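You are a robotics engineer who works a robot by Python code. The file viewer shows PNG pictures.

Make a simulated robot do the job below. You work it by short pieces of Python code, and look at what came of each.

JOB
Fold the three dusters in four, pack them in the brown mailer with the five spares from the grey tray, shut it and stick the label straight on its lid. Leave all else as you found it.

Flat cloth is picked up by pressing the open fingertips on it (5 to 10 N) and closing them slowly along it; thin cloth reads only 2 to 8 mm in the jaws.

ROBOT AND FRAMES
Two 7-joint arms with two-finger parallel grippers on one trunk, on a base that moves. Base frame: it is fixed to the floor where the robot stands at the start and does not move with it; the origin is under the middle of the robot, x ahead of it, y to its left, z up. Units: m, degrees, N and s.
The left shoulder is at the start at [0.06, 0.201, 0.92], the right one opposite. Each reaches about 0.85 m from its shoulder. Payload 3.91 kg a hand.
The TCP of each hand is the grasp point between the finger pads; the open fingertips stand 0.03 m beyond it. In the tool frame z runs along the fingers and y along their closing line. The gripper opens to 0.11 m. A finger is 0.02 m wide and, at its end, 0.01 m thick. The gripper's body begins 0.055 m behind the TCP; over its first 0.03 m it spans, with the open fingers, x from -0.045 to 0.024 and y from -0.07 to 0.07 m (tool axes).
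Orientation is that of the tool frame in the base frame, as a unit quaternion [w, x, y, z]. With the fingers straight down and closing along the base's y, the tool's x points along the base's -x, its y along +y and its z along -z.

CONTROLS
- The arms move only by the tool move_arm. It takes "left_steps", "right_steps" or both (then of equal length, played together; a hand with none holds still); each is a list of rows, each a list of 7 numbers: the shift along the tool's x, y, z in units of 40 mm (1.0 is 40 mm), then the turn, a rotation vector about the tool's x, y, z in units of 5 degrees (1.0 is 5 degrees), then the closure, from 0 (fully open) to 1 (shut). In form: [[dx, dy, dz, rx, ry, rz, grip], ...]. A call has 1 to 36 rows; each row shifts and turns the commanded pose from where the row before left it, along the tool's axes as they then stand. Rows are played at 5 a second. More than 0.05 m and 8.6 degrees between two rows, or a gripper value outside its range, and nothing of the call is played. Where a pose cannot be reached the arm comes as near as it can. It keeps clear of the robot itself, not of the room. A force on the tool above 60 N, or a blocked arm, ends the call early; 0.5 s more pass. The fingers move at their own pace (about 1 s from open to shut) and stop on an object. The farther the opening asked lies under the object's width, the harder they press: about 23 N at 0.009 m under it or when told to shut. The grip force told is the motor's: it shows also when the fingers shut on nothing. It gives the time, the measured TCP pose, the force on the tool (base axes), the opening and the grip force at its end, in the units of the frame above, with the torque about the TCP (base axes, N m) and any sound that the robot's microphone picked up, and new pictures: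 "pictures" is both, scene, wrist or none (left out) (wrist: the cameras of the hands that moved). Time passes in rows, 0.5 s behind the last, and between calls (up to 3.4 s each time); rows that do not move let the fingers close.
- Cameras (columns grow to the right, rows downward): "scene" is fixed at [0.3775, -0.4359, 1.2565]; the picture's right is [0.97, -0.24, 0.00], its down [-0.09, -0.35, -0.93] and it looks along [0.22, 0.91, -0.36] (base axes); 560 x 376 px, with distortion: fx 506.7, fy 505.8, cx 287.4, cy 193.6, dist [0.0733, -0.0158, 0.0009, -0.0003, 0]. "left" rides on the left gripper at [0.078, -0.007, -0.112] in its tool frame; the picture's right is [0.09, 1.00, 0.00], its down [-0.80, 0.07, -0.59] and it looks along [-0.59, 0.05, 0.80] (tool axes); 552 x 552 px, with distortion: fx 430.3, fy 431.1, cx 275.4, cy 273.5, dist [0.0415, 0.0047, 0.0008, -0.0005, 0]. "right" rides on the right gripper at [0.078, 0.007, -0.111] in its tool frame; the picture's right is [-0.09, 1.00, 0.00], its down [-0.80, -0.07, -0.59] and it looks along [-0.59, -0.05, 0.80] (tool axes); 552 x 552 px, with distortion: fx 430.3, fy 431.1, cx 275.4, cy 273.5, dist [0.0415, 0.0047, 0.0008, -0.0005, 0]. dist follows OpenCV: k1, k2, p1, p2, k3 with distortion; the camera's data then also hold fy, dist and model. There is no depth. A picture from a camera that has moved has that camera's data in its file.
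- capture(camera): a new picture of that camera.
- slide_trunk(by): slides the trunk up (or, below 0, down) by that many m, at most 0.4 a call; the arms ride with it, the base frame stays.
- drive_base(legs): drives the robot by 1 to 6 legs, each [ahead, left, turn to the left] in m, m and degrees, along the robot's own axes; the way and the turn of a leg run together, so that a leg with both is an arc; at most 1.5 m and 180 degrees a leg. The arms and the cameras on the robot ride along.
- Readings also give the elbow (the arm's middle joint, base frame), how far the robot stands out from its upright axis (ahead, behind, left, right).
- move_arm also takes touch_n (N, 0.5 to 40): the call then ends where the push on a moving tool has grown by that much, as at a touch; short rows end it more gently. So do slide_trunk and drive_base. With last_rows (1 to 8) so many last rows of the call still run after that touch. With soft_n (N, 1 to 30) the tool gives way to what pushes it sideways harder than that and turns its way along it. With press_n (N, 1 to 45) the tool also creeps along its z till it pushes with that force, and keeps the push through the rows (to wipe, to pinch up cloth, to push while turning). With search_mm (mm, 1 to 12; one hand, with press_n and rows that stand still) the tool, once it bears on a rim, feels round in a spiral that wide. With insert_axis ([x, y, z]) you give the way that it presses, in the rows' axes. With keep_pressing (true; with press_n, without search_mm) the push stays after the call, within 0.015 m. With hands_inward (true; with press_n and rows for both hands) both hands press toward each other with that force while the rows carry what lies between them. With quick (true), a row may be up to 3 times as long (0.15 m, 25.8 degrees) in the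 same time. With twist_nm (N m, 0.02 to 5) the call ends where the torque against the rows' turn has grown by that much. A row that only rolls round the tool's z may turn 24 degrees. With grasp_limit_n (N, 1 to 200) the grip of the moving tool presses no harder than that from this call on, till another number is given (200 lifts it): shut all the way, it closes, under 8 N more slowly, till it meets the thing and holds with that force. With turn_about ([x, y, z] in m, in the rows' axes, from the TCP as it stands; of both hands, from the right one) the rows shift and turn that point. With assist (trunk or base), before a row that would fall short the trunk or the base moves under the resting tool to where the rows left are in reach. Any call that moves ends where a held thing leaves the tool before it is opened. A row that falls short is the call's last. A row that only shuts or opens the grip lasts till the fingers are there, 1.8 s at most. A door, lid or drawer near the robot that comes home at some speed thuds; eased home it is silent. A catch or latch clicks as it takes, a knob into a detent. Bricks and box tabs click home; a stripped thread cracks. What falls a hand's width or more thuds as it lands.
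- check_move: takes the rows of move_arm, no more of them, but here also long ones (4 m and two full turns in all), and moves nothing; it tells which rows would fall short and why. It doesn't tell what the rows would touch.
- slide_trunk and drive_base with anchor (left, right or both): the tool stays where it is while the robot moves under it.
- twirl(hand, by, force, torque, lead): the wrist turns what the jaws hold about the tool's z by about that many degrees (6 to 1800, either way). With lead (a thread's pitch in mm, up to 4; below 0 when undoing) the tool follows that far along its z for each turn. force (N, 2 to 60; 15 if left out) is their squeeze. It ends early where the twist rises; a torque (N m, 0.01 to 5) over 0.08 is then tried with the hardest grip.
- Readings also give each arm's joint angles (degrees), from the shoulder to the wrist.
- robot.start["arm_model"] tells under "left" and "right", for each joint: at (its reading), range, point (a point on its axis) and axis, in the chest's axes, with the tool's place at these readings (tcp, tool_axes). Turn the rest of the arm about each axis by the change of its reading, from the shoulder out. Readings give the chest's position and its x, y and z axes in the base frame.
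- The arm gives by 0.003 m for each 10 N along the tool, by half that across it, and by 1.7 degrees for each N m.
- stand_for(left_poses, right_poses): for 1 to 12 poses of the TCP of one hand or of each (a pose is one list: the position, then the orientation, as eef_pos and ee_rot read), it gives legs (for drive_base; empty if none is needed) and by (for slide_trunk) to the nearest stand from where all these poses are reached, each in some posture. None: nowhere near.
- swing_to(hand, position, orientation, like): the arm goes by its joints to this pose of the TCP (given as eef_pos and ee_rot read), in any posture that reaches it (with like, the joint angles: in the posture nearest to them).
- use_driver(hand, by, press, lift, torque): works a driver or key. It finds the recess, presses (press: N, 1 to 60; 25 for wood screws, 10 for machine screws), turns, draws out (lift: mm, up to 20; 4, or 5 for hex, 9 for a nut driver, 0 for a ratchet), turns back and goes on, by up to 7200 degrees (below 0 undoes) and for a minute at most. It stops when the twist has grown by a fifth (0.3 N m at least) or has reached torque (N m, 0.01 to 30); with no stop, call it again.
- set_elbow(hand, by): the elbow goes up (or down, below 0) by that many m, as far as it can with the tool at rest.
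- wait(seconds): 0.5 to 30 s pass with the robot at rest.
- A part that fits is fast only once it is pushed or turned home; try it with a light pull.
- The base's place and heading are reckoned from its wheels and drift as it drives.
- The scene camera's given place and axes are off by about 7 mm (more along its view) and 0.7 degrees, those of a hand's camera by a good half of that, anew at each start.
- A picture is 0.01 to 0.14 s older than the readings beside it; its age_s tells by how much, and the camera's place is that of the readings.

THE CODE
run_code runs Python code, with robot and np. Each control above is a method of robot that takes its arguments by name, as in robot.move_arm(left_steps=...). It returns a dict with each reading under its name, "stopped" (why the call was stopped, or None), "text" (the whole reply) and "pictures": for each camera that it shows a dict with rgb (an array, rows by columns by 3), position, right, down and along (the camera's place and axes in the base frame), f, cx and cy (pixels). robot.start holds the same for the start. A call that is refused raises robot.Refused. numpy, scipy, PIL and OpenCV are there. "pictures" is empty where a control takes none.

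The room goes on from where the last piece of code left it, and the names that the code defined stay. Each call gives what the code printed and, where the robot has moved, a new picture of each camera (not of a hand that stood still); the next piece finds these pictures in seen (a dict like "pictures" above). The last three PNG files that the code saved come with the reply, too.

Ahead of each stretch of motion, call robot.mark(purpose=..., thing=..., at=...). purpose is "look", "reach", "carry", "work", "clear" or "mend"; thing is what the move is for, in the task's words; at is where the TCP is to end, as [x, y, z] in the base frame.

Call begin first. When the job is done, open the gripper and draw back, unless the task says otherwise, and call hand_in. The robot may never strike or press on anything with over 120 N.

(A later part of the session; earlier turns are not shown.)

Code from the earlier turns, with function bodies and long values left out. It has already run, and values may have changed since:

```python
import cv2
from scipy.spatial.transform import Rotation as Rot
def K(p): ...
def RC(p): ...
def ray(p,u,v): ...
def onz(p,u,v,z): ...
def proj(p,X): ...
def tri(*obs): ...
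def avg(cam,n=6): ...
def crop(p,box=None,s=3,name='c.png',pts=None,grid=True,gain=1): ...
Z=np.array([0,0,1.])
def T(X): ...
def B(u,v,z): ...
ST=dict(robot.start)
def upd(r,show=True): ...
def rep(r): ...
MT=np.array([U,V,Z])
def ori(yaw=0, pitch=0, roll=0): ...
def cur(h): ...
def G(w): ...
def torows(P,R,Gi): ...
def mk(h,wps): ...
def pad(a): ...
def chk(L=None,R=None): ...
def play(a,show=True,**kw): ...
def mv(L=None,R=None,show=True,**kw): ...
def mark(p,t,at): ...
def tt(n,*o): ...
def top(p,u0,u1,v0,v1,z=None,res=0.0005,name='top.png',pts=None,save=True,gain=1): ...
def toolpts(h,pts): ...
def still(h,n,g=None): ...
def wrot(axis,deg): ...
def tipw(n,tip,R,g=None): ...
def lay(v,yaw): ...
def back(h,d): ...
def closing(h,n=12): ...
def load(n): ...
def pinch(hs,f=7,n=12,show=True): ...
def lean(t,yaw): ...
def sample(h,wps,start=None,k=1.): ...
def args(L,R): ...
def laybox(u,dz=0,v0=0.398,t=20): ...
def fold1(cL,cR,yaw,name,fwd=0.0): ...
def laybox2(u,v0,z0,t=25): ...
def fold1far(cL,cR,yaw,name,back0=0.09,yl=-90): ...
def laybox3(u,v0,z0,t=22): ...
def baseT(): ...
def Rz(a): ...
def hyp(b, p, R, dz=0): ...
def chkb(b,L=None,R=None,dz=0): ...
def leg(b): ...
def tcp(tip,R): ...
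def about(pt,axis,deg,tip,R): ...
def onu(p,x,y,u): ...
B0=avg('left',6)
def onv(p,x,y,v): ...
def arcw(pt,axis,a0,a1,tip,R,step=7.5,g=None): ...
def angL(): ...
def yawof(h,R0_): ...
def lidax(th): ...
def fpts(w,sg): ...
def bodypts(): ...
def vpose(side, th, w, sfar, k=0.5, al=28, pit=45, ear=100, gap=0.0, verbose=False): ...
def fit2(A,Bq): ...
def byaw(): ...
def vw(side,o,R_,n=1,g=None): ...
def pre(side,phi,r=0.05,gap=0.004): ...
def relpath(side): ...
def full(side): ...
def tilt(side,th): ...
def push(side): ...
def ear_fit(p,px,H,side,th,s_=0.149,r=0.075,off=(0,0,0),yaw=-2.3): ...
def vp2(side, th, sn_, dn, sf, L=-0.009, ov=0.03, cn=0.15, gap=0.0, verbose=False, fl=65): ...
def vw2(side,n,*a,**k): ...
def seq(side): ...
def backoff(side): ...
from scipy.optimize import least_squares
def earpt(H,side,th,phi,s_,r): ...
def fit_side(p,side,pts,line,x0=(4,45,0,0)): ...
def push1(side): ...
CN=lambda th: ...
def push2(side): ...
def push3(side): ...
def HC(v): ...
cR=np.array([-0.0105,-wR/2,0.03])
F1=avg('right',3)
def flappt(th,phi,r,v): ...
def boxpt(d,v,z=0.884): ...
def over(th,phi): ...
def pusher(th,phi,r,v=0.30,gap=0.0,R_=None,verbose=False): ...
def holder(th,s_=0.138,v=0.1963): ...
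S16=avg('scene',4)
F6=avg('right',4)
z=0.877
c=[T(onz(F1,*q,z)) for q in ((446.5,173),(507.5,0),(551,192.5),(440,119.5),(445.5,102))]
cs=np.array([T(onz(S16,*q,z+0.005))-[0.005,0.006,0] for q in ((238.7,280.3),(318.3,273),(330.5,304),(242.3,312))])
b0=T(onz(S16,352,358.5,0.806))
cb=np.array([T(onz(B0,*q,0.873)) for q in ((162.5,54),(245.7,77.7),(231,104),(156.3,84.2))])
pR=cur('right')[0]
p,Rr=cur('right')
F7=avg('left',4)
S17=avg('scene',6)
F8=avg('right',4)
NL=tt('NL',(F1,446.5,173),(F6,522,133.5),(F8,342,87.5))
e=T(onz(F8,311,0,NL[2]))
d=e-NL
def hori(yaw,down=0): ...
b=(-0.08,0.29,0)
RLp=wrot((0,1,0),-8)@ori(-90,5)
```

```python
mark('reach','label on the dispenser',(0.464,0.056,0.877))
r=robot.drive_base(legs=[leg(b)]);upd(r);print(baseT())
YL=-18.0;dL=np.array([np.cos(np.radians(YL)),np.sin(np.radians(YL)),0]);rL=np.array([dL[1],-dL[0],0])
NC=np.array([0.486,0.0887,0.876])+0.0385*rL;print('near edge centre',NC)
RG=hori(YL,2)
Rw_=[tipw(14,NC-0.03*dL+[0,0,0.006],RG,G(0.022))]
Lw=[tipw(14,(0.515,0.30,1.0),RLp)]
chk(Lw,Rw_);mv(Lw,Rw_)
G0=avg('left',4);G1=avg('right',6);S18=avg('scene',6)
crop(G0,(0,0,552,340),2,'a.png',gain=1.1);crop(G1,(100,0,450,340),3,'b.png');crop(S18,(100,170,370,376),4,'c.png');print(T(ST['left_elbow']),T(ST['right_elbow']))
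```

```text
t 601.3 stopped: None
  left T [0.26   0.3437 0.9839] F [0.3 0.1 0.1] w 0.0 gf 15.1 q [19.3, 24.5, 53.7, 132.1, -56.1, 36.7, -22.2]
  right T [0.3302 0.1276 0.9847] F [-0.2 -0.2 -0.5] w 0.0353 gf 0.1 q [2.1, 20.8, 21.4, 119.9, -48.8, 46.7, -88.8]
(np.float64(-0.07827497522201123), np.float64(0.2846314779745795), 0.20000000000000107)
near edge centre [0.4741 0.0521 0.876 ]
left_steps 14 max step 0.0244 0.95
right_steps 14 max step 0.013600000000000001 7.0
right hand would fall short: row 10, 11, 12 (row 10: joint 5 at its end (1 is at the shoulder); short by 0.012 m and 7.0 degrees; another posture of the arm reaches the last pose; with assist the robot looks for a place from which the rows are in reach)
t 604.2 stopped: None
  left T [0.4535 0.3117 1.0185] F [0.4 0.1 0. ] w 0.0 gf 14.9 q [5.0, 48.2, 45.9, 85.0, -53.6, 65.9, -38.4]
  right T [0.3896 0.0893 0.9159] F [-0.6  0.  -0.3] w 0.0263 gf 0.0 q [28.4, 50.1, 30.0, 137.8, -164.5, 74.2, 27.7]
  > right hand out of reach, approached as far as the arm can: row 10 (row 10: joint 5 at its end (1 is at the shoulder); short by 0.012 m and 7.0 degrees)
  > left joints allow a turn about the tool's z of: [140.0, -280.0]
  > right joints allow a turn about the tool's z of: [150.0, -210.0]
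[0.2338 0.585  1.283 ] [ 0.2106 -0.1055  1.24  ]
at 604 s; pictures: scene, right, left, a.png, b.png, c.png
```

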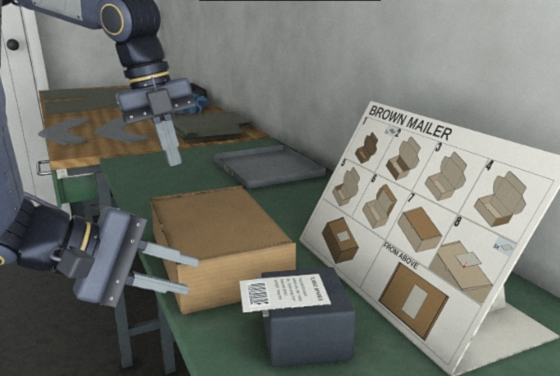

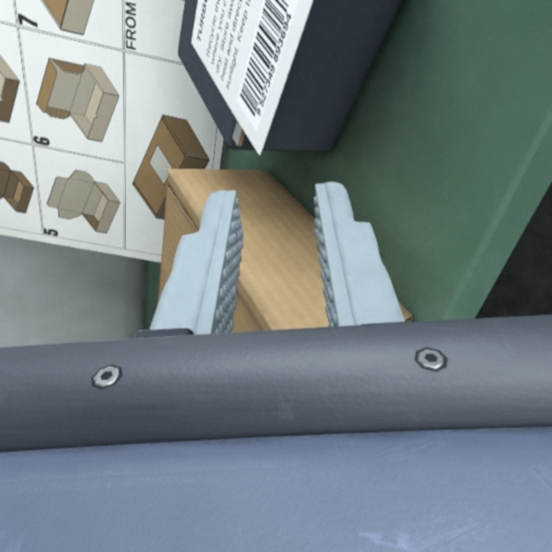

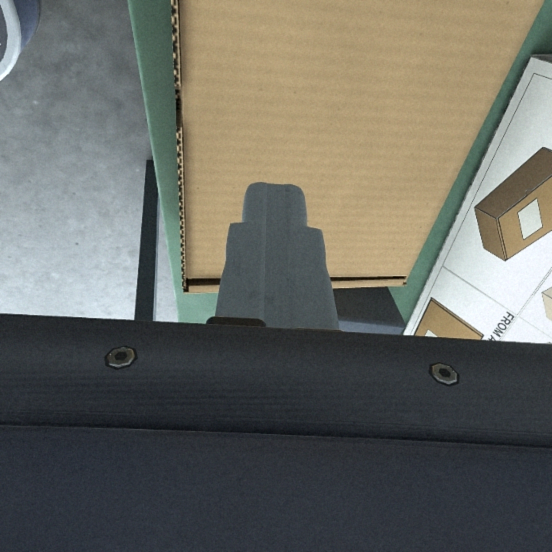

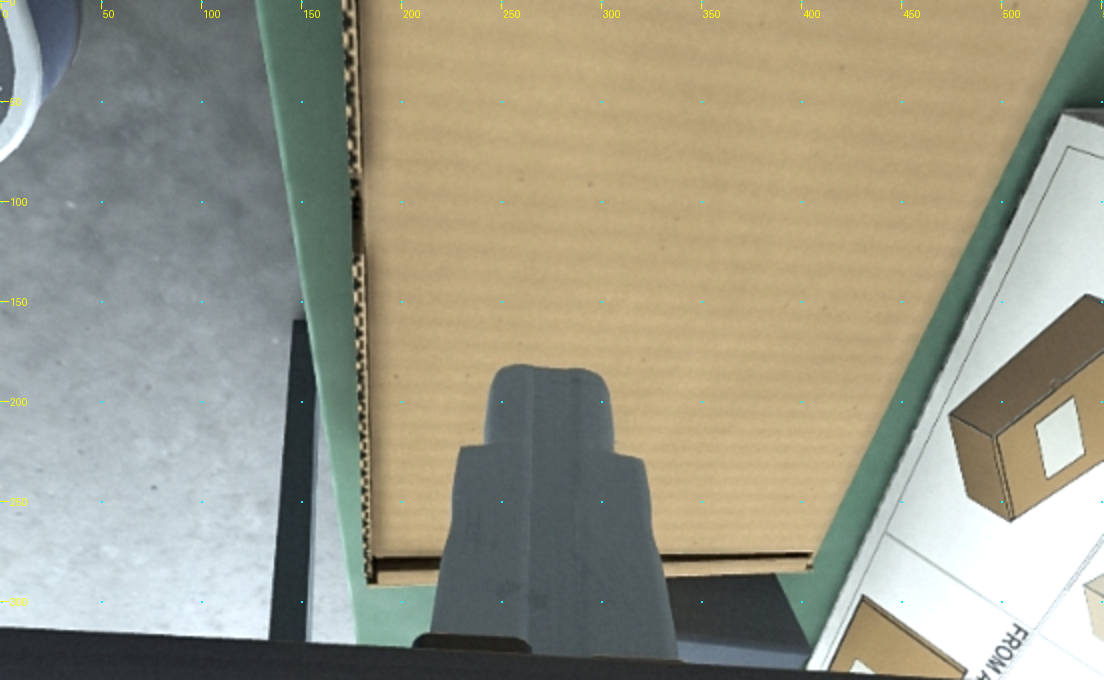

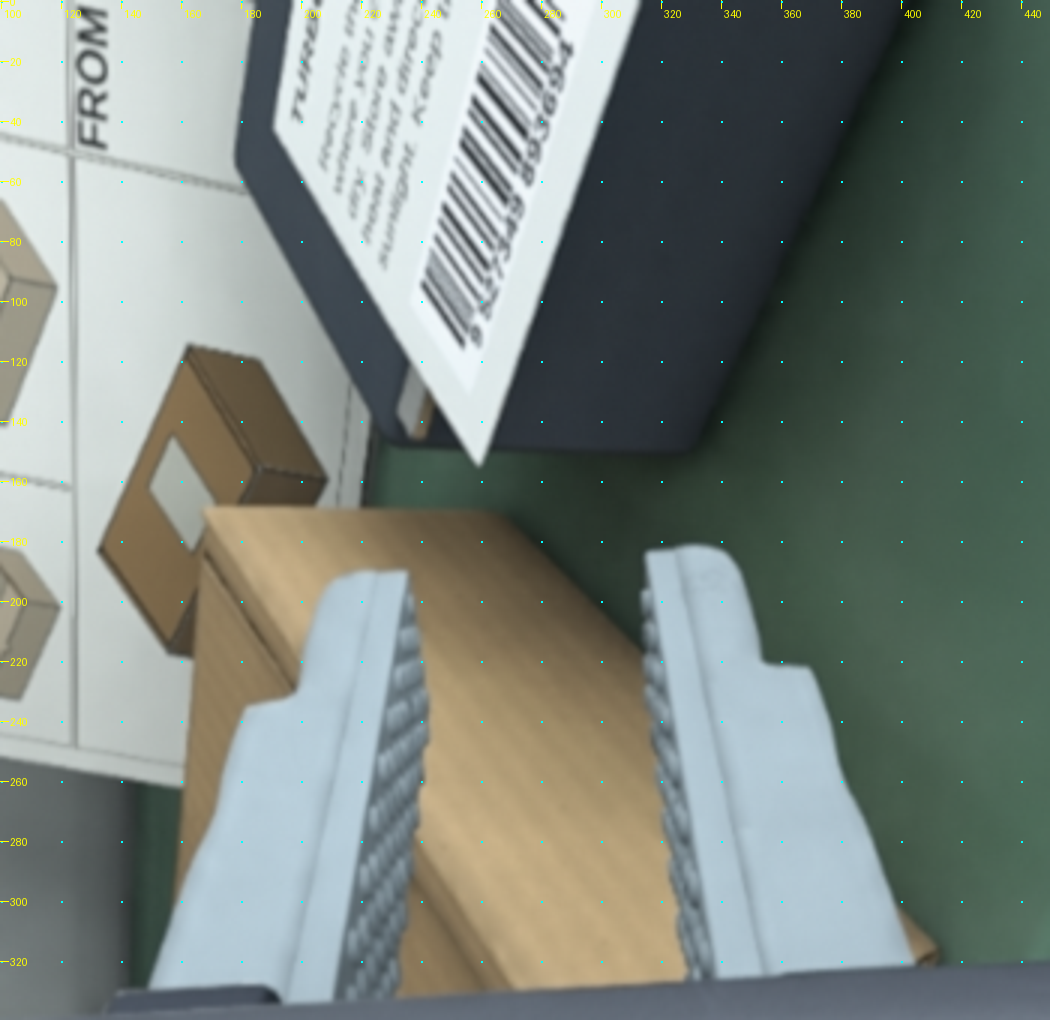

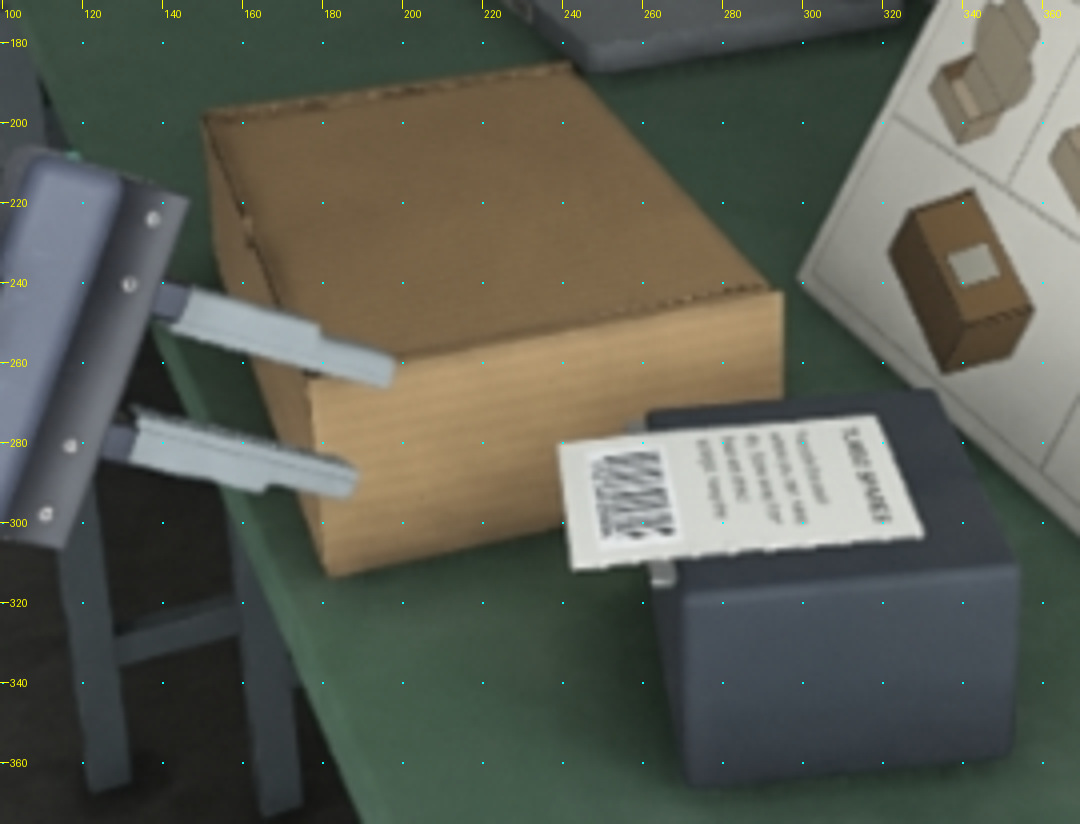

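```python
AM=robot.start['arm_model']
def fk(h,q):
    m=AM[h];P=[np.array(p,float) for p in m['point']];A=[np.array(a,float)/np.linalg.norm(a) for a in m['axis']];t=np.array(m['tcp'],float);Rt=np.array(m['tool_axes'],float).T
    for i in range(7):
        M=Rot.from_rotvec(A[i]*np.radians(q[i]-m['at'][i])).as_matrix()
        for j in range(i+1,7): P[j]=P[i]+M@(P[j]-P[i]);A[j]=M@A[j]
        t=P[i]+M@(t-P[i]);Rt=M@Rt
    C=np.array(ST['chest axes'],float).T;c0=np.array(ST['chest position'])
    return T(c0+C@t),MT@C@Rt,T(c0+C@P[3])
q=ST['right_joint angles'];print(fk('right',q),cur('right'),T(ST['right_elbow']))
def ik(h,p,R_,q0,ez=None,lim=True):
    lo,hi=np.array(AM[h]['range']).T
    def f(q):
        t,Rt,e=fk(h,q);r=list((t-p)*100)+list(Rot.from_matrix(Rt@R_.T).as_rotvec()*20)+list((q-q0)*1e-4)
        return r+([(e[2]-ez)*30] if ez is not None else [])
    s=least_squares(f,np.clip(q0,lo+.1,hi-.1),bounds=(lo,hi));return s.x.round(0),np.abs(s.fun[:6]).max().round(3),fk(h,s.x)[2].round(3)
poses={'now':cur('right'),'pick':(tcp(NC+0.018*dL,hori(YL)),hori(YL)),'pre':(tcp(NC-0.03*dL,hori(YL)),hori(YL)),'lay':(tcp((0.475,0.29,0.90),hori(-2.5,10)),hori(-2.5,10)),'over':(tcp((0.475,0.29,0.93),hori(-2.5,3)),hori(-2.5,3))}
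for n,(p,R_) in poses.items():
    for ez in (1.22,1.16,1.10,1.04): print(n,ez,*ik('right',p,R_,np.array(q,float),ez))
```

```text
(array([0.3885, 0.0886, 0.9164]), array([[ 0.0504, -0.4682,  0.8822],
       [-0.9625, -0.2587, -0.0823],
       [ 0.2667, -0.8449, -0.4637]]), array([ 0.2114, -0.1072,  1.2397])) (array([0.3896, 0.0893, 0.9159]), array([[ 0.0503, -0.4698,  0.8814],
       [-0.962 , -0.26  , -0.0837],
       [ 0.2685, -0.8436, -0.465 ]])) [ 0.2106 -0.1055  1.24  ]
now 1.22 [  33.   53.   36.  138. -164.   76.   22.] 0.03 [ 0.209 -0.125  1.22 ]
now 1.16 [  44.   61.   49.  137. -164.   79.    9.] 0.151 [ 0.195 -0.167  1.161]
now 1.1 [  52.   70.   58.  137. -164.   82.   -4.] 0.384 [ 0.18  -0.19   1.102]
now 1.04 [  57.   79.   66.  137. -164.   85.  -15.] 0.699 [ 0.164 -0.2    1.046]
pick 1.22 [ -14.   74.  -21.  115. -155.   94.   92.] 0.263 [0.299 0.123 1.192]
pick 1.16 [  -0.   72.   -7.  114. -164.  101.   80.] 0.131 [0.306 0.049 1.175]
pick 1.1 [   1.   74.   -6.  113. -164.  103.   78.] 0.557 [0.308 0.045 1.164]
pick 1.04 [   2.   75.   -4.  112. -164.  105.   77.] 0.974 [0.31  0.042 1.154]
pre 1.22 [ -18.   77.  -20.  122. -149.  101.   97.] 0.337 [0.297 0.15  1.186]
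pre 1.16 [   1.   74.   -4.  122. -164.  111.   78.] 0.016 [0.309 0.045 1.162]
pre 1.1 [   3.   76.   -2.  120. -164.  113.   77.] 0.434 [0.311 0.041 1.15 ]
pre 1.04 [   4.   78.   -0.  119. -164.  115.   76.] 0.841 [0.313 0.039 1.139]
lay 1.22 [ -23.   72.    8.  112. -148.   89.   65.] 0.0 [0.279 0.165 1.22 ]
lay 1.16 [  -6.   77.   26.  112. -160.   97.   48.] 0.0 [0.311 0.089 1.16 ]
lay 1.1 [  -0.   81.   34.  111. -164.  100.   40.] 0.413 [0.317 0.066 1.128]
lay 1.04 [   2.   83.   38.  110. -164.  101.   36.] 0.974 [0.319 0.059 1.112]
over 1.22 [ -23.   72.    9.  112. -151.   96.   64.] 0.0 [0.28  0.164 1.22 ]
over 1.16 [  -7.   77.   26.  112. -164.  103.   48.] 0.05 [0.31  0.092 1.163]
over 1.1 [  -5.   79.   30.  111. -164.  104.   44.] 0.689 [0.314 0.087 1.15 ]
over 1.04 [  -3.   81.   33.  110. -164.  106.   41.] 1.269 [0.316 0.083 1.137]
at 604 s; pictures: none, as the robot has not moved
```

```python
def ikv(h,p,R_,q0,ev):
    lo,hi=np.array(AM[h]['range']).T
    def f(q):
        t,Rt,e=fk(h,q);return list((t-p)*100)+list(Rot.from_matrix(Rt@R_.T).as_rotvec()*20)+list((q-q0)*1e-4)+[(e[1]-ev)*30]
    s=least_squares(f,np.clip(q0,lo+.1,hi-.1),bounds=(lo,hi));return s.x.round(0),np.abs(s.fun[:6]).max().round(3),fk(h,s.x)[2].round(3)
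for n in ('now','pre','pick'):
    p,R_=poses[n]
    for ev in (-0.05,0.0,0.05,0.1,0.15): print(n,ev,*ikv('right',p,R_,np.array(q,float),ev))
# other wrist branch
q2=np.array(q,float)+[0,0,0,0,180,-2*q[5],-180]
for n in ('now','pre','pick','lay'):
    p,R_=poses[n];print('flip',n,*ikv('right',p,R_,q2,-0.05))
```

```text
now -0.05 [  13.   46.   14.  137. -164.   71.   40.] 0.062 [ 0.219 -0.05   1.281]
now 0.0 [   0.   45.    1.  137. -164.   68.   50.] 0.169 [ 0.221 -0.001  1.304]
now 0.05 [ -12.   46.  -11.  137. -164.   66.   59.] 0.325 [0.22  0.048 1.318]
now 0.1 [ -23.   48.  -22.  137. -164.   64.   68.] 0.518 [0.216 0.096 1.323]
now 0.15 [ -32.   52.  -31.  137. -164.   62.   76.] 0.735 [0.211 0.144 1.322]
pre -0.05 [   6.   73.    4.  122. -164.  111.   72.] 1.098 [0.305 0.017 1.158]
pre 0.0 [   4.   74.    0.  122. -164.  111.   75.] 0.551 [0.307 0.031 1.16 ]
pre 0.05 [   0.   74.   -4.  122. -163.  110.   80.] 0.0 [0.309 0.05  1.164]
pre 0.1 [  -9.   76.  -12.  122. -156.  107.   89.] 0.0 [0.307 0.1   1.174]
pre 0.15 [ -17.   78.  -20.  122. -149.  103.   97.] 0.0 [0.3   0.15  1.178]
pick -0.05 [   5.   71.    1.  115. -164.  101.   71.] 1.232 [0.301 0.016 1.173]
pick 0.0 [   2.   71.   -3.  115. -164.  101.   76.] 0.658 [0.303 0.033 1.176]
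pick 0.05 [  -1.   72.   -8.  115. -164.  100.   80.] 0.01 [0.305 0.05  1.178]
pick 0.1 [  -9.   74.  -17.  115. -158.   97.   89.] 0.0 [0.304 0.1   1.185]
pick 0.15 [ -18.   77.  -25.  115. -152.   93.   97.] 0.0 [0.297 0.15  1.185]
flip now [  13.   46.   14.  138.   15.  -71. -139.] 0.0 [ 0.219 -0.05   1.281]
flip pre [  20.   76.   13.  122.   -1. -113. -122.] 0.0 [ 0.291 -0.05   1.118]
flip pick [  19.   73.   12.  115.    0. -103. -121.] 0.0 [ 0.288 -0.05   1.137]
flip lay [  23.  101.   56.  112.  -11.  -99. -172.] 0.337 [ 0.289 -0.014  0.973]
at 604 s; pictures: none, as the robot has not moved
```

```python
def dense(W,h='right',n=3):
    out=[];p0,R0_=cur(h)
    for p,R_ in W:
        for k in range(1,n+1):
            out.append((p0+(p-p0)*k/n,R0_@Rot.from_rotvec(k/n*Rot.from_matrix(R0_.T@R_).as_rotvec()).as_matrix()))
        p0,R0_=p,R_
    return out
seqp=[poses['pre'],poses['pick'],(tcp(NC+[0,0,0.06],hori(YL)),hori(YL)),poses['over'],poses['lay'],(tcp((0.41,0.29,0.91),hori(-2.5,10)),hori(-2.5,10))]
print('direct');chkb(None,R=dense(seqp))
c=baseT()
for dv,dz in ((0,-0.1),(0,-0.16),(-0.1,0),(-0.15,0),(-0.1,-0.1),(-0.1,-0.16),(-0.18,-0.1)):
    bb=(c[0],c[1]+dv,c[2]);W=[hyp(bb,*cur('right'),dz)]+[hyp(bb,p,R_,dz) for p,R_ in seqp]
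    print(dv,dz,end=': ');chkb(None,R=dense(W))
```

```text
direct
right hand would fall short: row 1, 2 (row 1: joint 5 at its end (1 is at the shoulder); short by 0.017 m and 11.0 degrees; another posture of the arm reaches the last pose; with assist the robot looks for a place from which the rows are in reach)
0 -0.1: every row is in reach
0 -0.16: every row is in reach
-0.1 0: every row is in reach
-0.15 0: every row is in reach
-0.1 -0.1: every row is in reach
-0.1 -0.16: right hand would fall short: row 14, 15, 16, 17, 18, 19 (row 14: the arm would meet the other arm; short by 0.034 m and 2.0 degrees; another posture of the arm reaches the last pose; with assist the robot looks for a place from which the rows are in reach)
-0.18 -0.1: every row is in reach
at 604 s; pictures: scene
```

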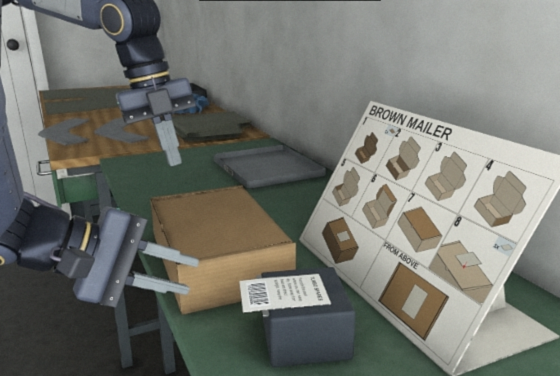

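```python
mark('reach','label on the dispenser',(0.464,0.056,0.877))
r=robot.slide_trunk(by=-0.10,anchor='both');upd(r);print(ST['chest position'],T(ST['right_elbow']))
print('full');chkb(None,R=dense(seqp,n=4))
Rw_=[tipw(6,NC-0.03*dL+[0,0,0.005],RG,G(0.022))]
a=args(None,Rw_);t=robot.check_move(**a)['text'];print(t)
```

```text
t 606.4 stopped: None
  left T [0.4536 0.3117 1.0195] F [ 0.4  0.4 -0.2] w 0.0 gf 15.4 q [1.5, 43.2, 50.2, 74.5, -48.1, 79.3, -43.0]
  right T [0.3903 0.0901 0.9163] F [-0.5 -0.1 -0.4] w 0.0263 gf 0.0 q [26.8, 26.4, 39.6, 139.0, -144.9, 56.8, 23.0]
[-0.1341, 0.2636, 0.9808] [ 0.1161 -0.0832  1.242 ]
full
every row is in reach
every row is in reach
at 606 s; pictures: scene
```

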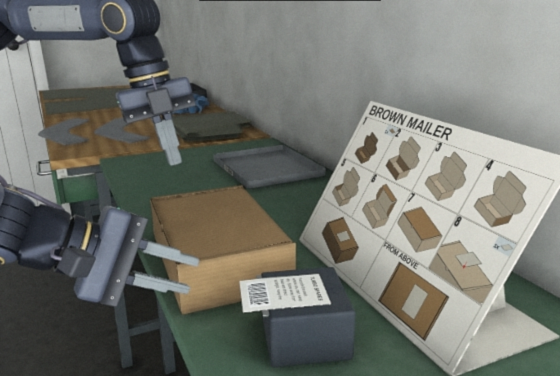

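```python
mv(R=Rw_)
G2=avg('right',6);S19=avg('scene',6)
crop(G2,(150,0,400,280),4,'b.png');crop(S19,(80,200,370,376),4,'c.png');print(T(ST['right_elbow']),T(G2['position']))
crop(G1,(170,20,300,170),7,'a.png')
```

```text
t 608.0 stopped: None
  left T [0.4536 0.312  1.0191] F [ 0.3  0.3 -0.1] w 0.0 gf 14.8 q [1.5, 43.1, 50.2, 74.5, -48.0, 79.5, -43.0]
  right T [0.4172 0.0705 0.8814] F [-0.2  0.5 -0.5] w 0.0233 gf 0.0 q [9.1, 53.2, 13.6, 133.1, -164.1, 102.8, 62.0]
  > right joints allow a turn about the tool's z of: [110.0, -330.0]
[ 0.2491 -0.0258  1.155 ] [0.2873 0.0311 0.878 ]
at 608 s; pictures: scene, right, b.png, c.png, a.png
```

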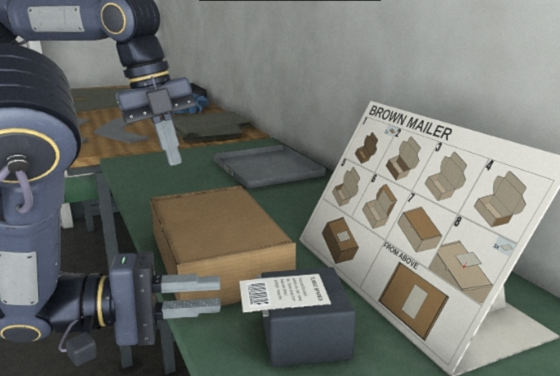

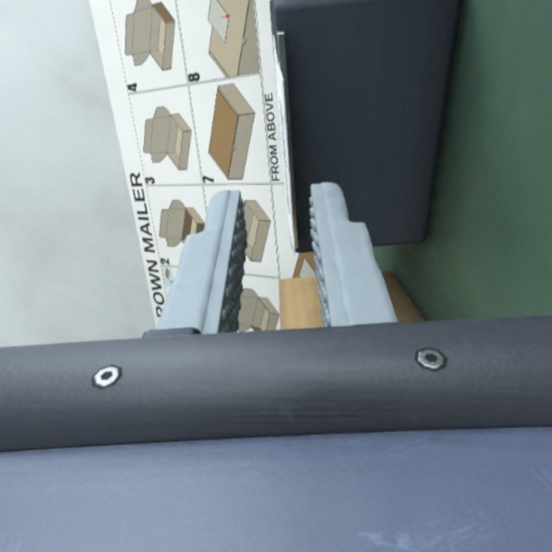

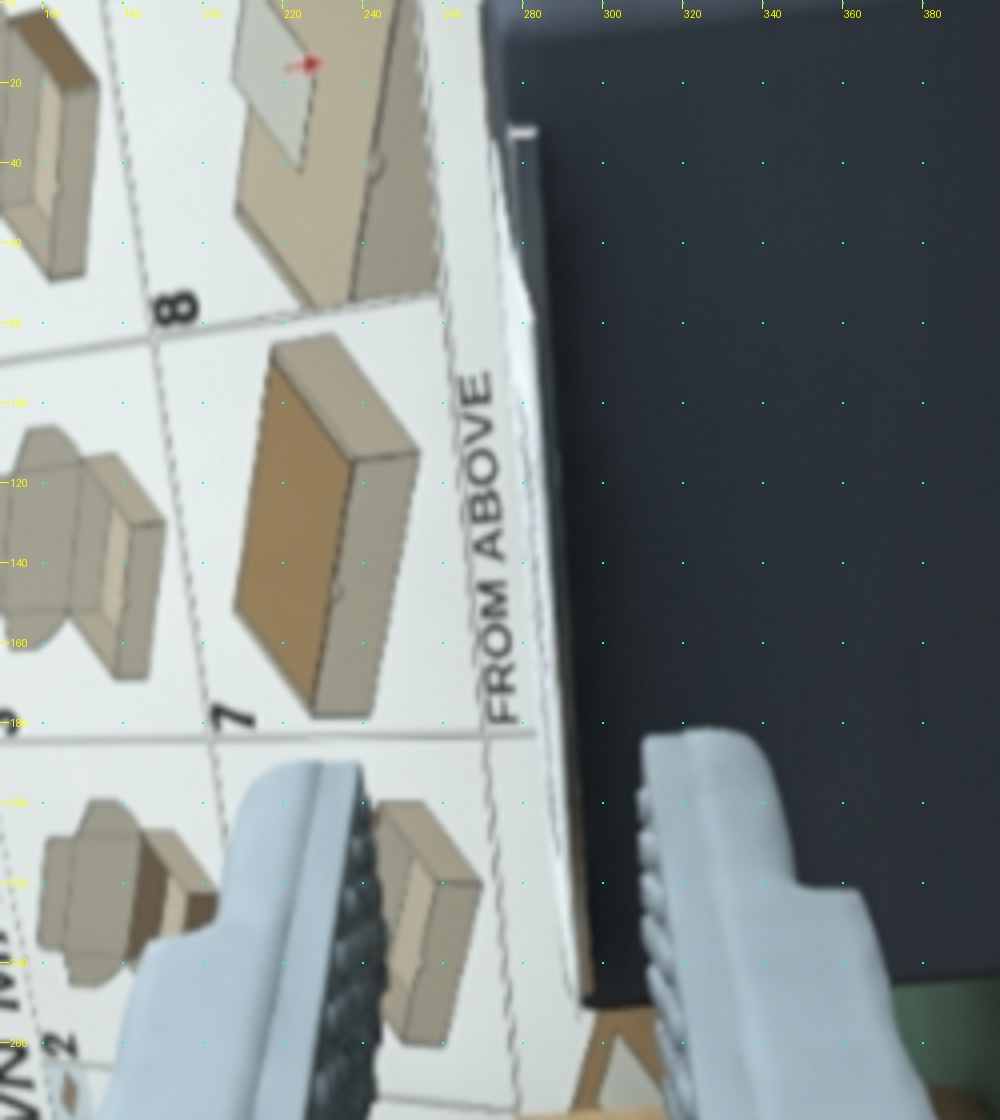

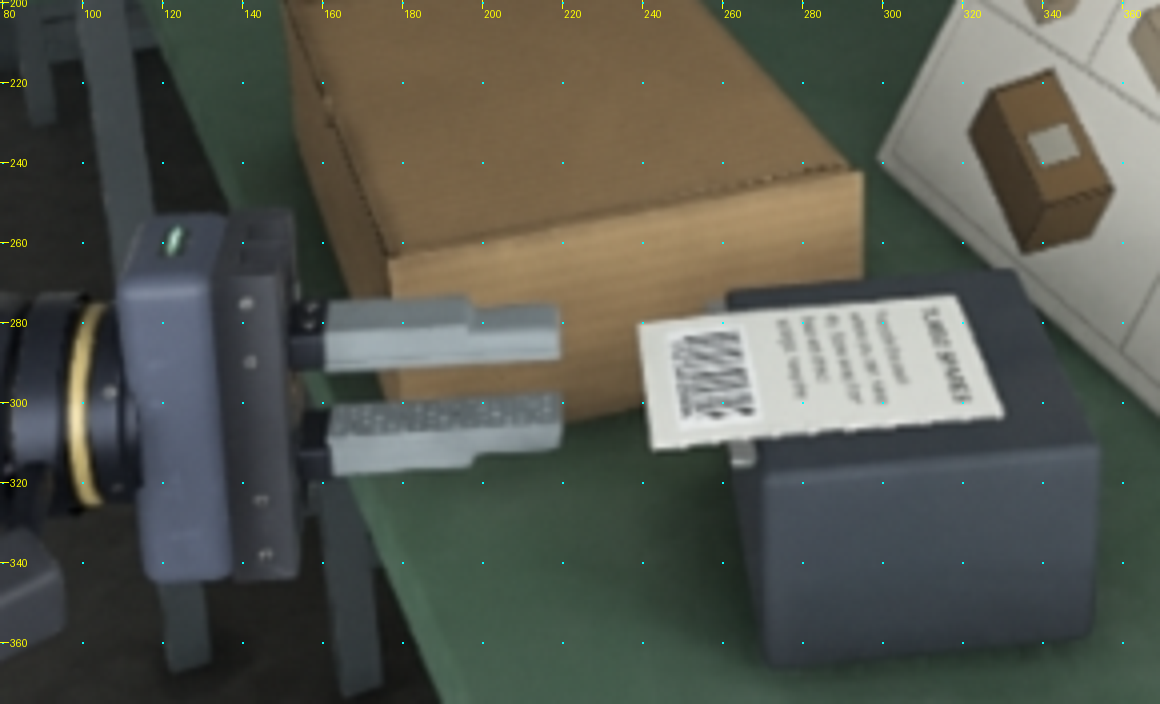

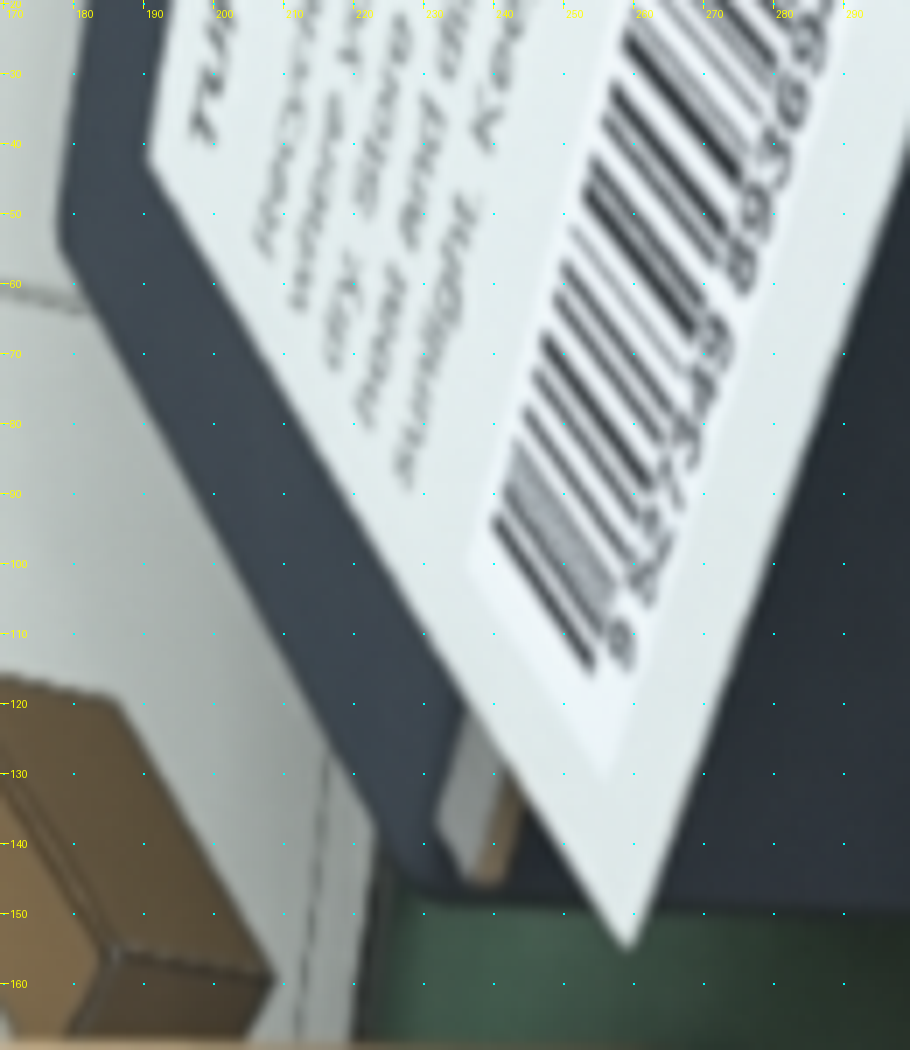

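```python
def onplane(p,x,y,pt,nrm):
    o,d=ray(p,x,y);o=T(o);d=T(d);return o+d*((np.array(pt)-o)@nrm)/(d@nrm)
NR_=onplane(G2,283,78,NC,dL);NL_=onplane(G2,293,249,NC,dL);print(NR_,NL_,np.linalg.norm(NR_-NL_))
tt('NL',(G1,259,155),(G2,293,249))
for z in (0.874,0.8755): 
    a_=T(onz(G1,259,155,z));b_=T(onz(G1,190.5,43,z));print(z,a_,b_,np.linalg.norm(a_-b_),np.degrees(np.arctan2(b_[1]-a_[1],b_[0]-a_[0])))
print('bar',onplane(G2,281,32,NC+0.024*dL,dL),'far right',onplane(G2,272.5,33,NC+0.115*dL,dL))
p,Rr=cur('right');print(p+0.03*Rr[:,2],Rr)
print('table edge',T(onz(G1,478,311,0.801)),T(onz(G1,551,187,0.801)))
w=ST['right_gripper_width'];print(proj(G2,[B(*(p+Rr@np.array([0.0105,s*w/2,0.03]))) for s in(-1,1)]))
# scene: fingertips against the label edge
print('scene tip',onplane(S19,219.3,294,(0,0,0.8804+0.005),Z),'label edge mid',onplane(S19,240.4,295.3,(0,0,0.875+0.005),Z))
```

```text
[0.4615 0.0133 0.8731] [0.4847 0.0847 0.8743] 0.07505392521720321
NL [0.4857 0.086  0.8744] [0.001, 0.001]
0.874 [0.4863 0.0872 0.874 ] [0.5987 0.0524 0.874 ] 0.11759540834985759 -17.241478863388856
0.8755 [0.4837 0.0863 0.8755] [0.5944 0.0519 0.8755] 0.11597563688498343 -17.241478863388874
bar [ 0.4808 -0.005   0.8718] far right [ 0.571  -0.0218  0.8739]
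[0.4456 0.0612 0.8805] [[-0.311  -0.0291  0.95  ]
 [-0.9504  0.011  -0.3108]
 [-0.0014 -0.9995 -0.0311]]
table edge [0.3832 0.1266 0.801 ] [0.3809 0.0634 0.801 ]
[[240.515  193.6407]
 [305.5963 188.2912]]
scene tip [0.4507 0.0616 0.8854] label edge mid [0.4777 0.0543 0.88  ]
at 608 s; pictures: none, as the robot has not moved
```

```python
YL=-17.6;dL=np.array([np.cos(np.radians(YL)),np.sin(np.radians(YL)),0]);rL=np.array([dL[1],-dL[0],0])
NC=np.array([0.4735,0.0495,0.875]);RG=hori(YL,1.2);tg=NC+0.018*dL
Rw_=[tipw(2,NC-0.008*dL+[0,0,0.001],RG,G(0.016)),tipw(3,tg,RG)]
t=robot.check_move(**args(None,Rw_))['text'];print(t)
if t.startswith('every'):
    mv(R=Rw_,touch_n=5)
    if ST['stopped'] is None:
        play({'right_steps':still('right',1,1.0)},grasp_limit_n=15)
        G3=avg('right',3);crop(G3,(150,0,400,280),3,'a.png');S20=avg('scene',4);crop(S20,(180,240,370,376),5,'b.png')
        mark('carry','label',(0.45,0.06,0.91))
        mv(R=[tipw(4,tg-0.004*dL+[0,0,0.025],RG)],touch_n=6)
        S21=avg('scene',4);crop(S21,(180,220,370,376),5,'c.png')
```

```text
every row is in reach
t 610.3 stopped: None
  left T [0.4537 0.3121 1.0191] F [ 0.4 -0.1 -0.1] w 0.0 gf 14.6 q [1.5, 43.1, 50.2, 74.5, -48.0, 79.5, -43.0]
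  right T [0.4626 0.053  0.876 ] F [-0.3  0.3 -0.3] w 0.0173 gf 0.1 q [1.1, 51.7, 0.2, 125.0, -164.1, 91.6, 69.4]
  > right joints allow a turn about the tool's z of: [100.0, -340.0]
t 611.7 stopped: None
  left T [0.4536 0.3121 1.019 ] F [ 0.3  0.  -0.1] w 0.0 gf 14.8 q [1.5, 43.1, 50.2, 74.5, -48.0, 79.5, -43.1]
  right T [0.462  0.0529 0.8762] F [-0.4 -0.8  2.1] w 0.0004 gf 16.7 q [1.2, 51.8, 0.3, 125.1, -164.1, 91.8, 69.5]
  > right joints allow a turn about the tool's z of: [100.0, -340.0]
t 613.2 stopped: None
  left T [0.4536 0.3121 1.019 ] F [ 0.4  0.  -0.1] w 0.0 gf 14.6 q [1.5, 43.1, 50.2, 74.5, -48.0, 79.5, -43.1]
  right T [0.4577 0.0543 0.9003] F [-0.5  0.1 -0.5] w 0.0004 gf 16.6 q [0.0, 46.9, 1.2, 127.3, -162.3, 89.3, 68.0]
  > right joints allow a turn about the tool's z of: [110.0, -340.0]
at 613 s; pictures: scene, right, a.png, b.png, c.png
```

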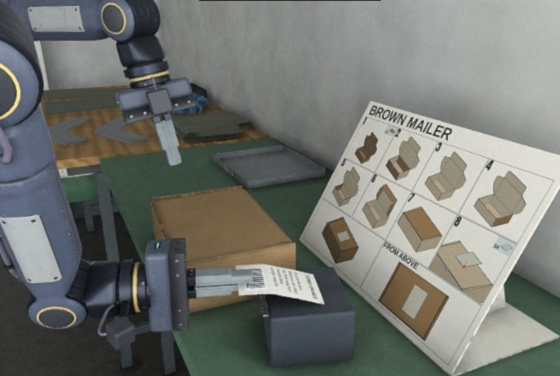

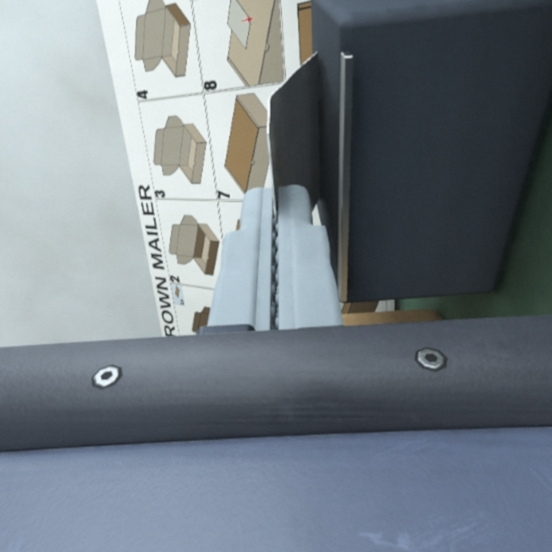

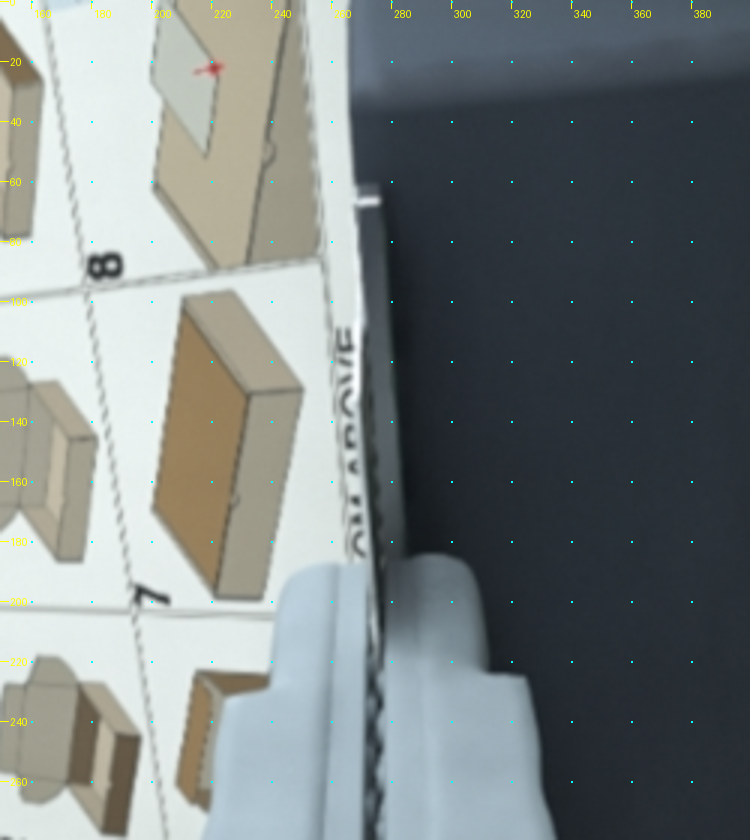

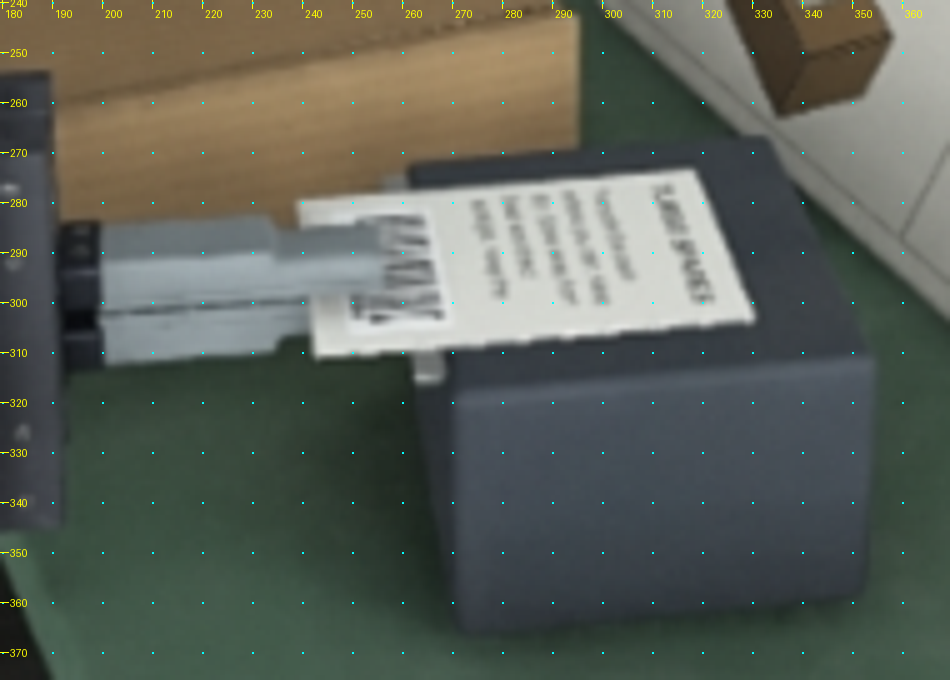

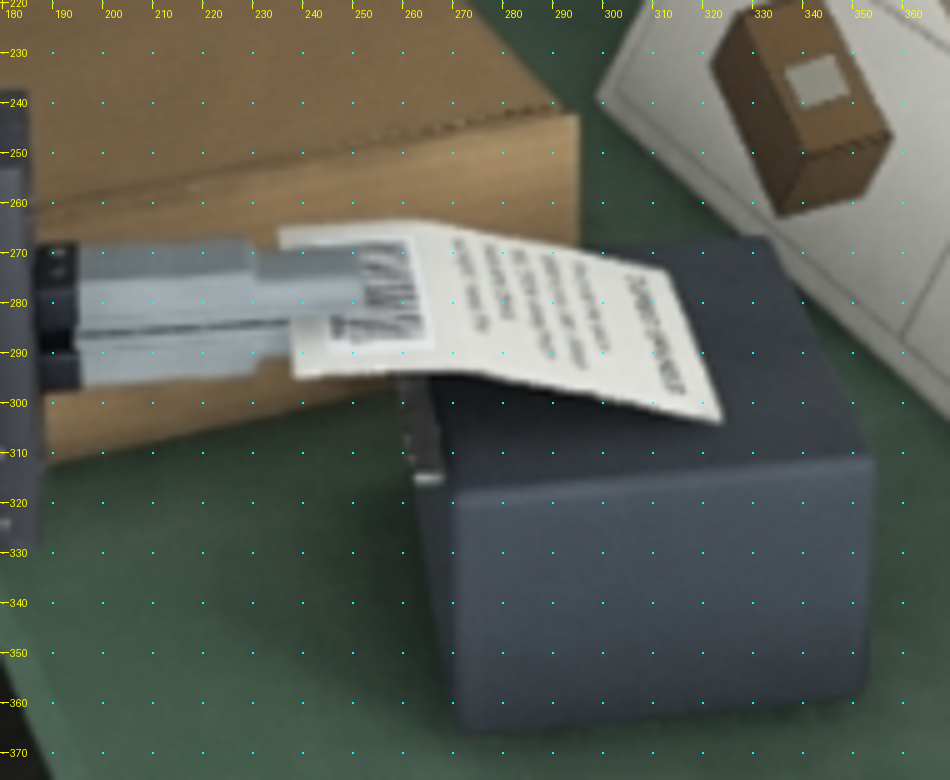

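```python
for n,q in dict(FRo=(183,292),BRo=(406,284),front0=(170.5,2),back0=(543,2),notchL=(175,88),notchR=(177,126),lidFR=(186,277),lidBR=(403,275)).items(): print(n,T(onz(G0,*q,0.884)))
for n,q in dict(FR=(177.3,264),BR=(295.3,242.3),FL=(150,198),BL=(242,185.3)).items(): print('scene',n,T(onz(S18,*q,0.889)))
print('right cam BR',T(onz(G1,167.5,168.5,0.884)),'G2',T(onz(G2,279.5,279,0.884)), 'FR bottom',T(onz(G1,412,316,0.801)),'BR bottom',T(onz(G1,266,170,0.801)))
top(G0,0.39,0.65,0.12,0.42,z=0.884,res=0.0003,name='a.png')
# label target on the board's "from above" picture
q4=np.float32([(400.3,262.5),(448.3,296.3),(425,339.5),(379,300)]);crop(S18,(370,255,455,345),10,'b.png')
```

```text
FRo [0.4129 0.1599 0.884 ]
BRo [0.5977 0.1481 0.884 ]
front0 [0.4258 0.3506 0.884 ]
back0 [0.6118 0.3525 0.884 ]
notchL [0.4234 0.3129 0.884 ]
notchR [0.4222 0.2925 0.884 ]
lidFR [0.4166 0.1757 0.884 ]
lidBR [0.5919 0.1594 0.884 ]
scene FR [0.4196 0.1606 0.889 ]
scene BR [0.6074 0.1477 0.889 ]
scene FL [0.4385 0.444  0.889 ]
scene BL [0.6257 0.4334 0.889 ]
right cam BR [0.6049 0.139  0.884 ] G2 [0.58   0.1318 0.884 ] FR bottom [0.4148 0.1538 0.801 ] BR bottom [0.6003 0.1386 0.801 ]
at 613 s; pictures: a.png, b.png
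```

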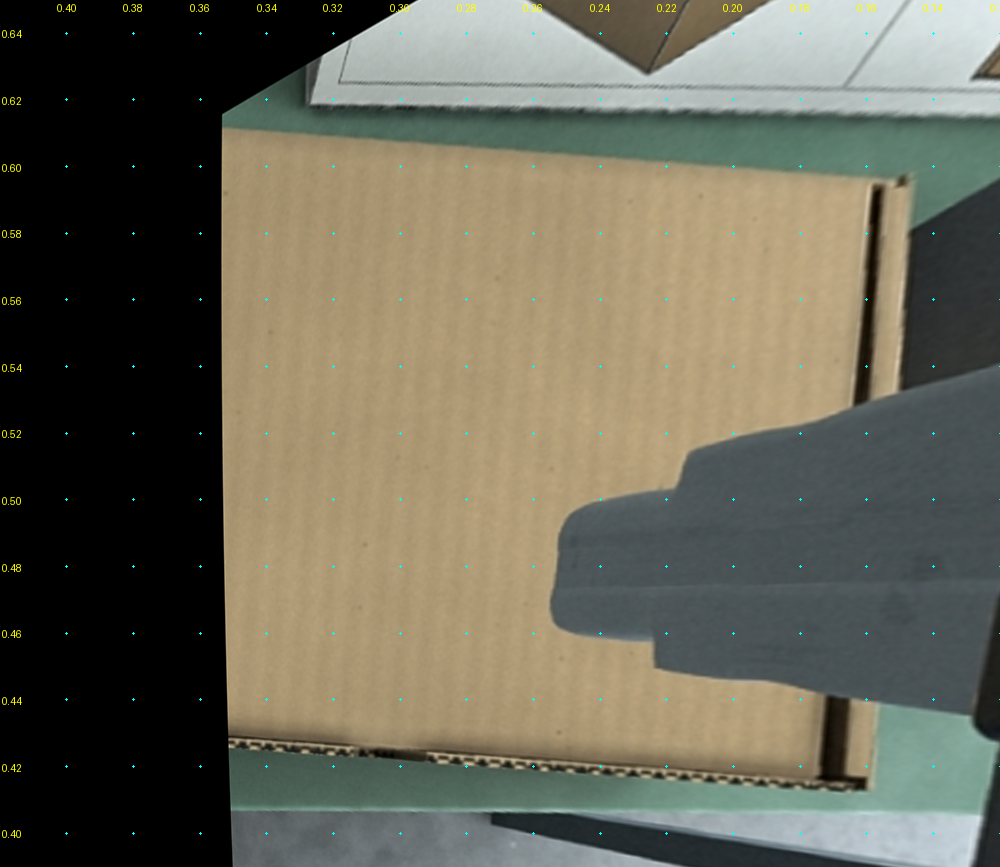

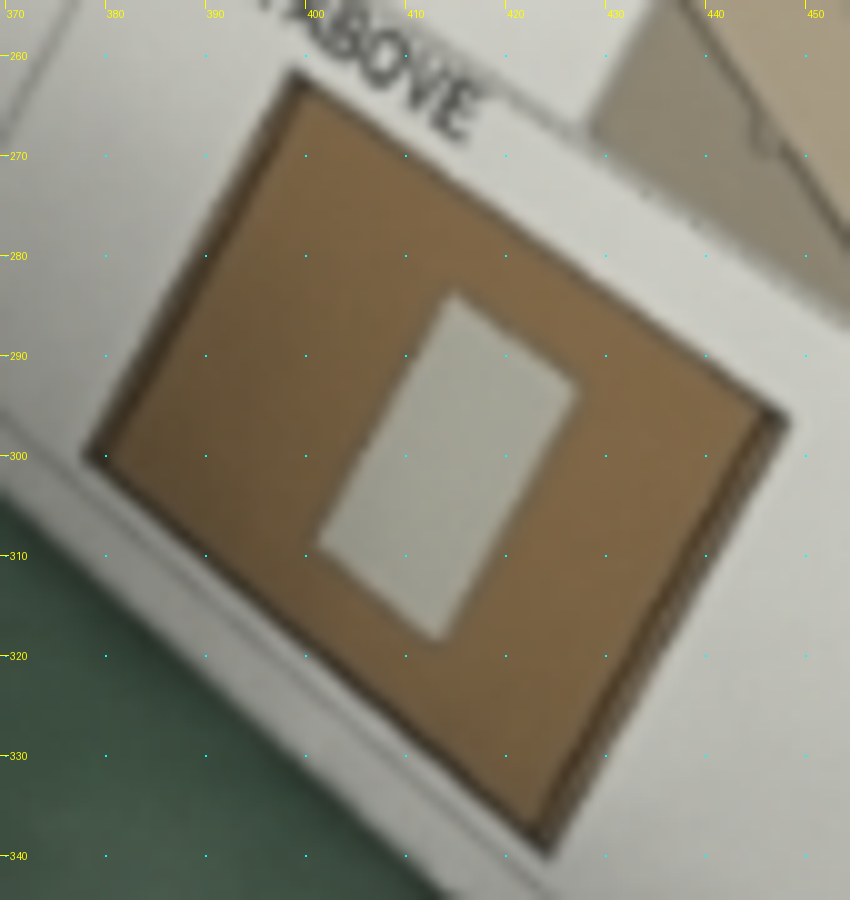

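```python
Hm=cv2.getPerspectiveTransform(np.float32([(398.7,261),(448.5,296.5),(424.7,340.3),(377.3,300)]),np.float32([(0,0),(1,0),(1,1),(0,1)]))
print(cv2.perspectiveTransform(np.float32([[(414.7,283.3),(427.5,293),(413.5,318.8),(401,308.7)]]),Hm))
YB=-3.9;dB=np.array([np.cos(np.radians(YB)),np.sin(np.radians(YB)),0]);rB=np.array([dB[1],-dB[0],0]);CB=np.array([0.516,0.292,0.884])
tl_=CB-(0.0575-0.018)*dB
RB=hori(YB,4)
Rw_=[tipw(4,(0.475,0.065,0.945),RG),tipw(6,(0.472,0.22,0.95),hori(-8,3)),tipw(4,tl_+[0,0,0.052],RB)]
RLp=wrot((0,1,0),-4)@ori(-90+YB,0)
Lw=[tipw(10,(0.545,0.275,0.995),RLp)]
mark('carry','label onto the lid',tcp(tl_+[0,0,0.015],RB))
t=robot.check_move(**args(Lw,Rw_))['text'];print(t)
if t.startswith('every'):
    mv(Lw,Rw_)
    H0=avg('left',6);H1=avg('right',4);S22=avg('scene',6)
    crop(H0,(0,0,552,340),2,'a.png',gain=1.0);crop(H1,(150,0,450,300),3,'b.png');crop(S22,(100,130,310,300),5,'c.png');print(T(ST['left_elbow']),T(ST['right_elbow']))
```

```text
[[[0.4349 0.1919]
  [0.6933 0.1962]
  [0.6942 0.8066]
  [0.4375 0.8097]]]
every row is in reach
t 616.5 stopped: None
  left T [0.5435 0.2753 1.0251] F [0.3 0.  0.1] w 0.0 gf 15.2 q [-20.2, 66.2, 40.1, 23.6, -55.5, 102.9, -62.4]
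  right T [0.4481 0.2968 0.9387] F [-0.5  0.  -0.3] w 0.0004 gf 16.6 q [-24.7, 54.5, 15.8, 116.0, -141.8, 87.8, 53.7]
  > left joints allow a turn about the tool's z of: [110.0, -240.0]
  > right joints allow a turn about the tool's z of: [150.0, -290.0]
[0.2729 0.4334 1.144 ] [0.2324 0.1251 1.203 ]
at 616 s; pictures: scene, right, left, a.png, b.png, c.png
```

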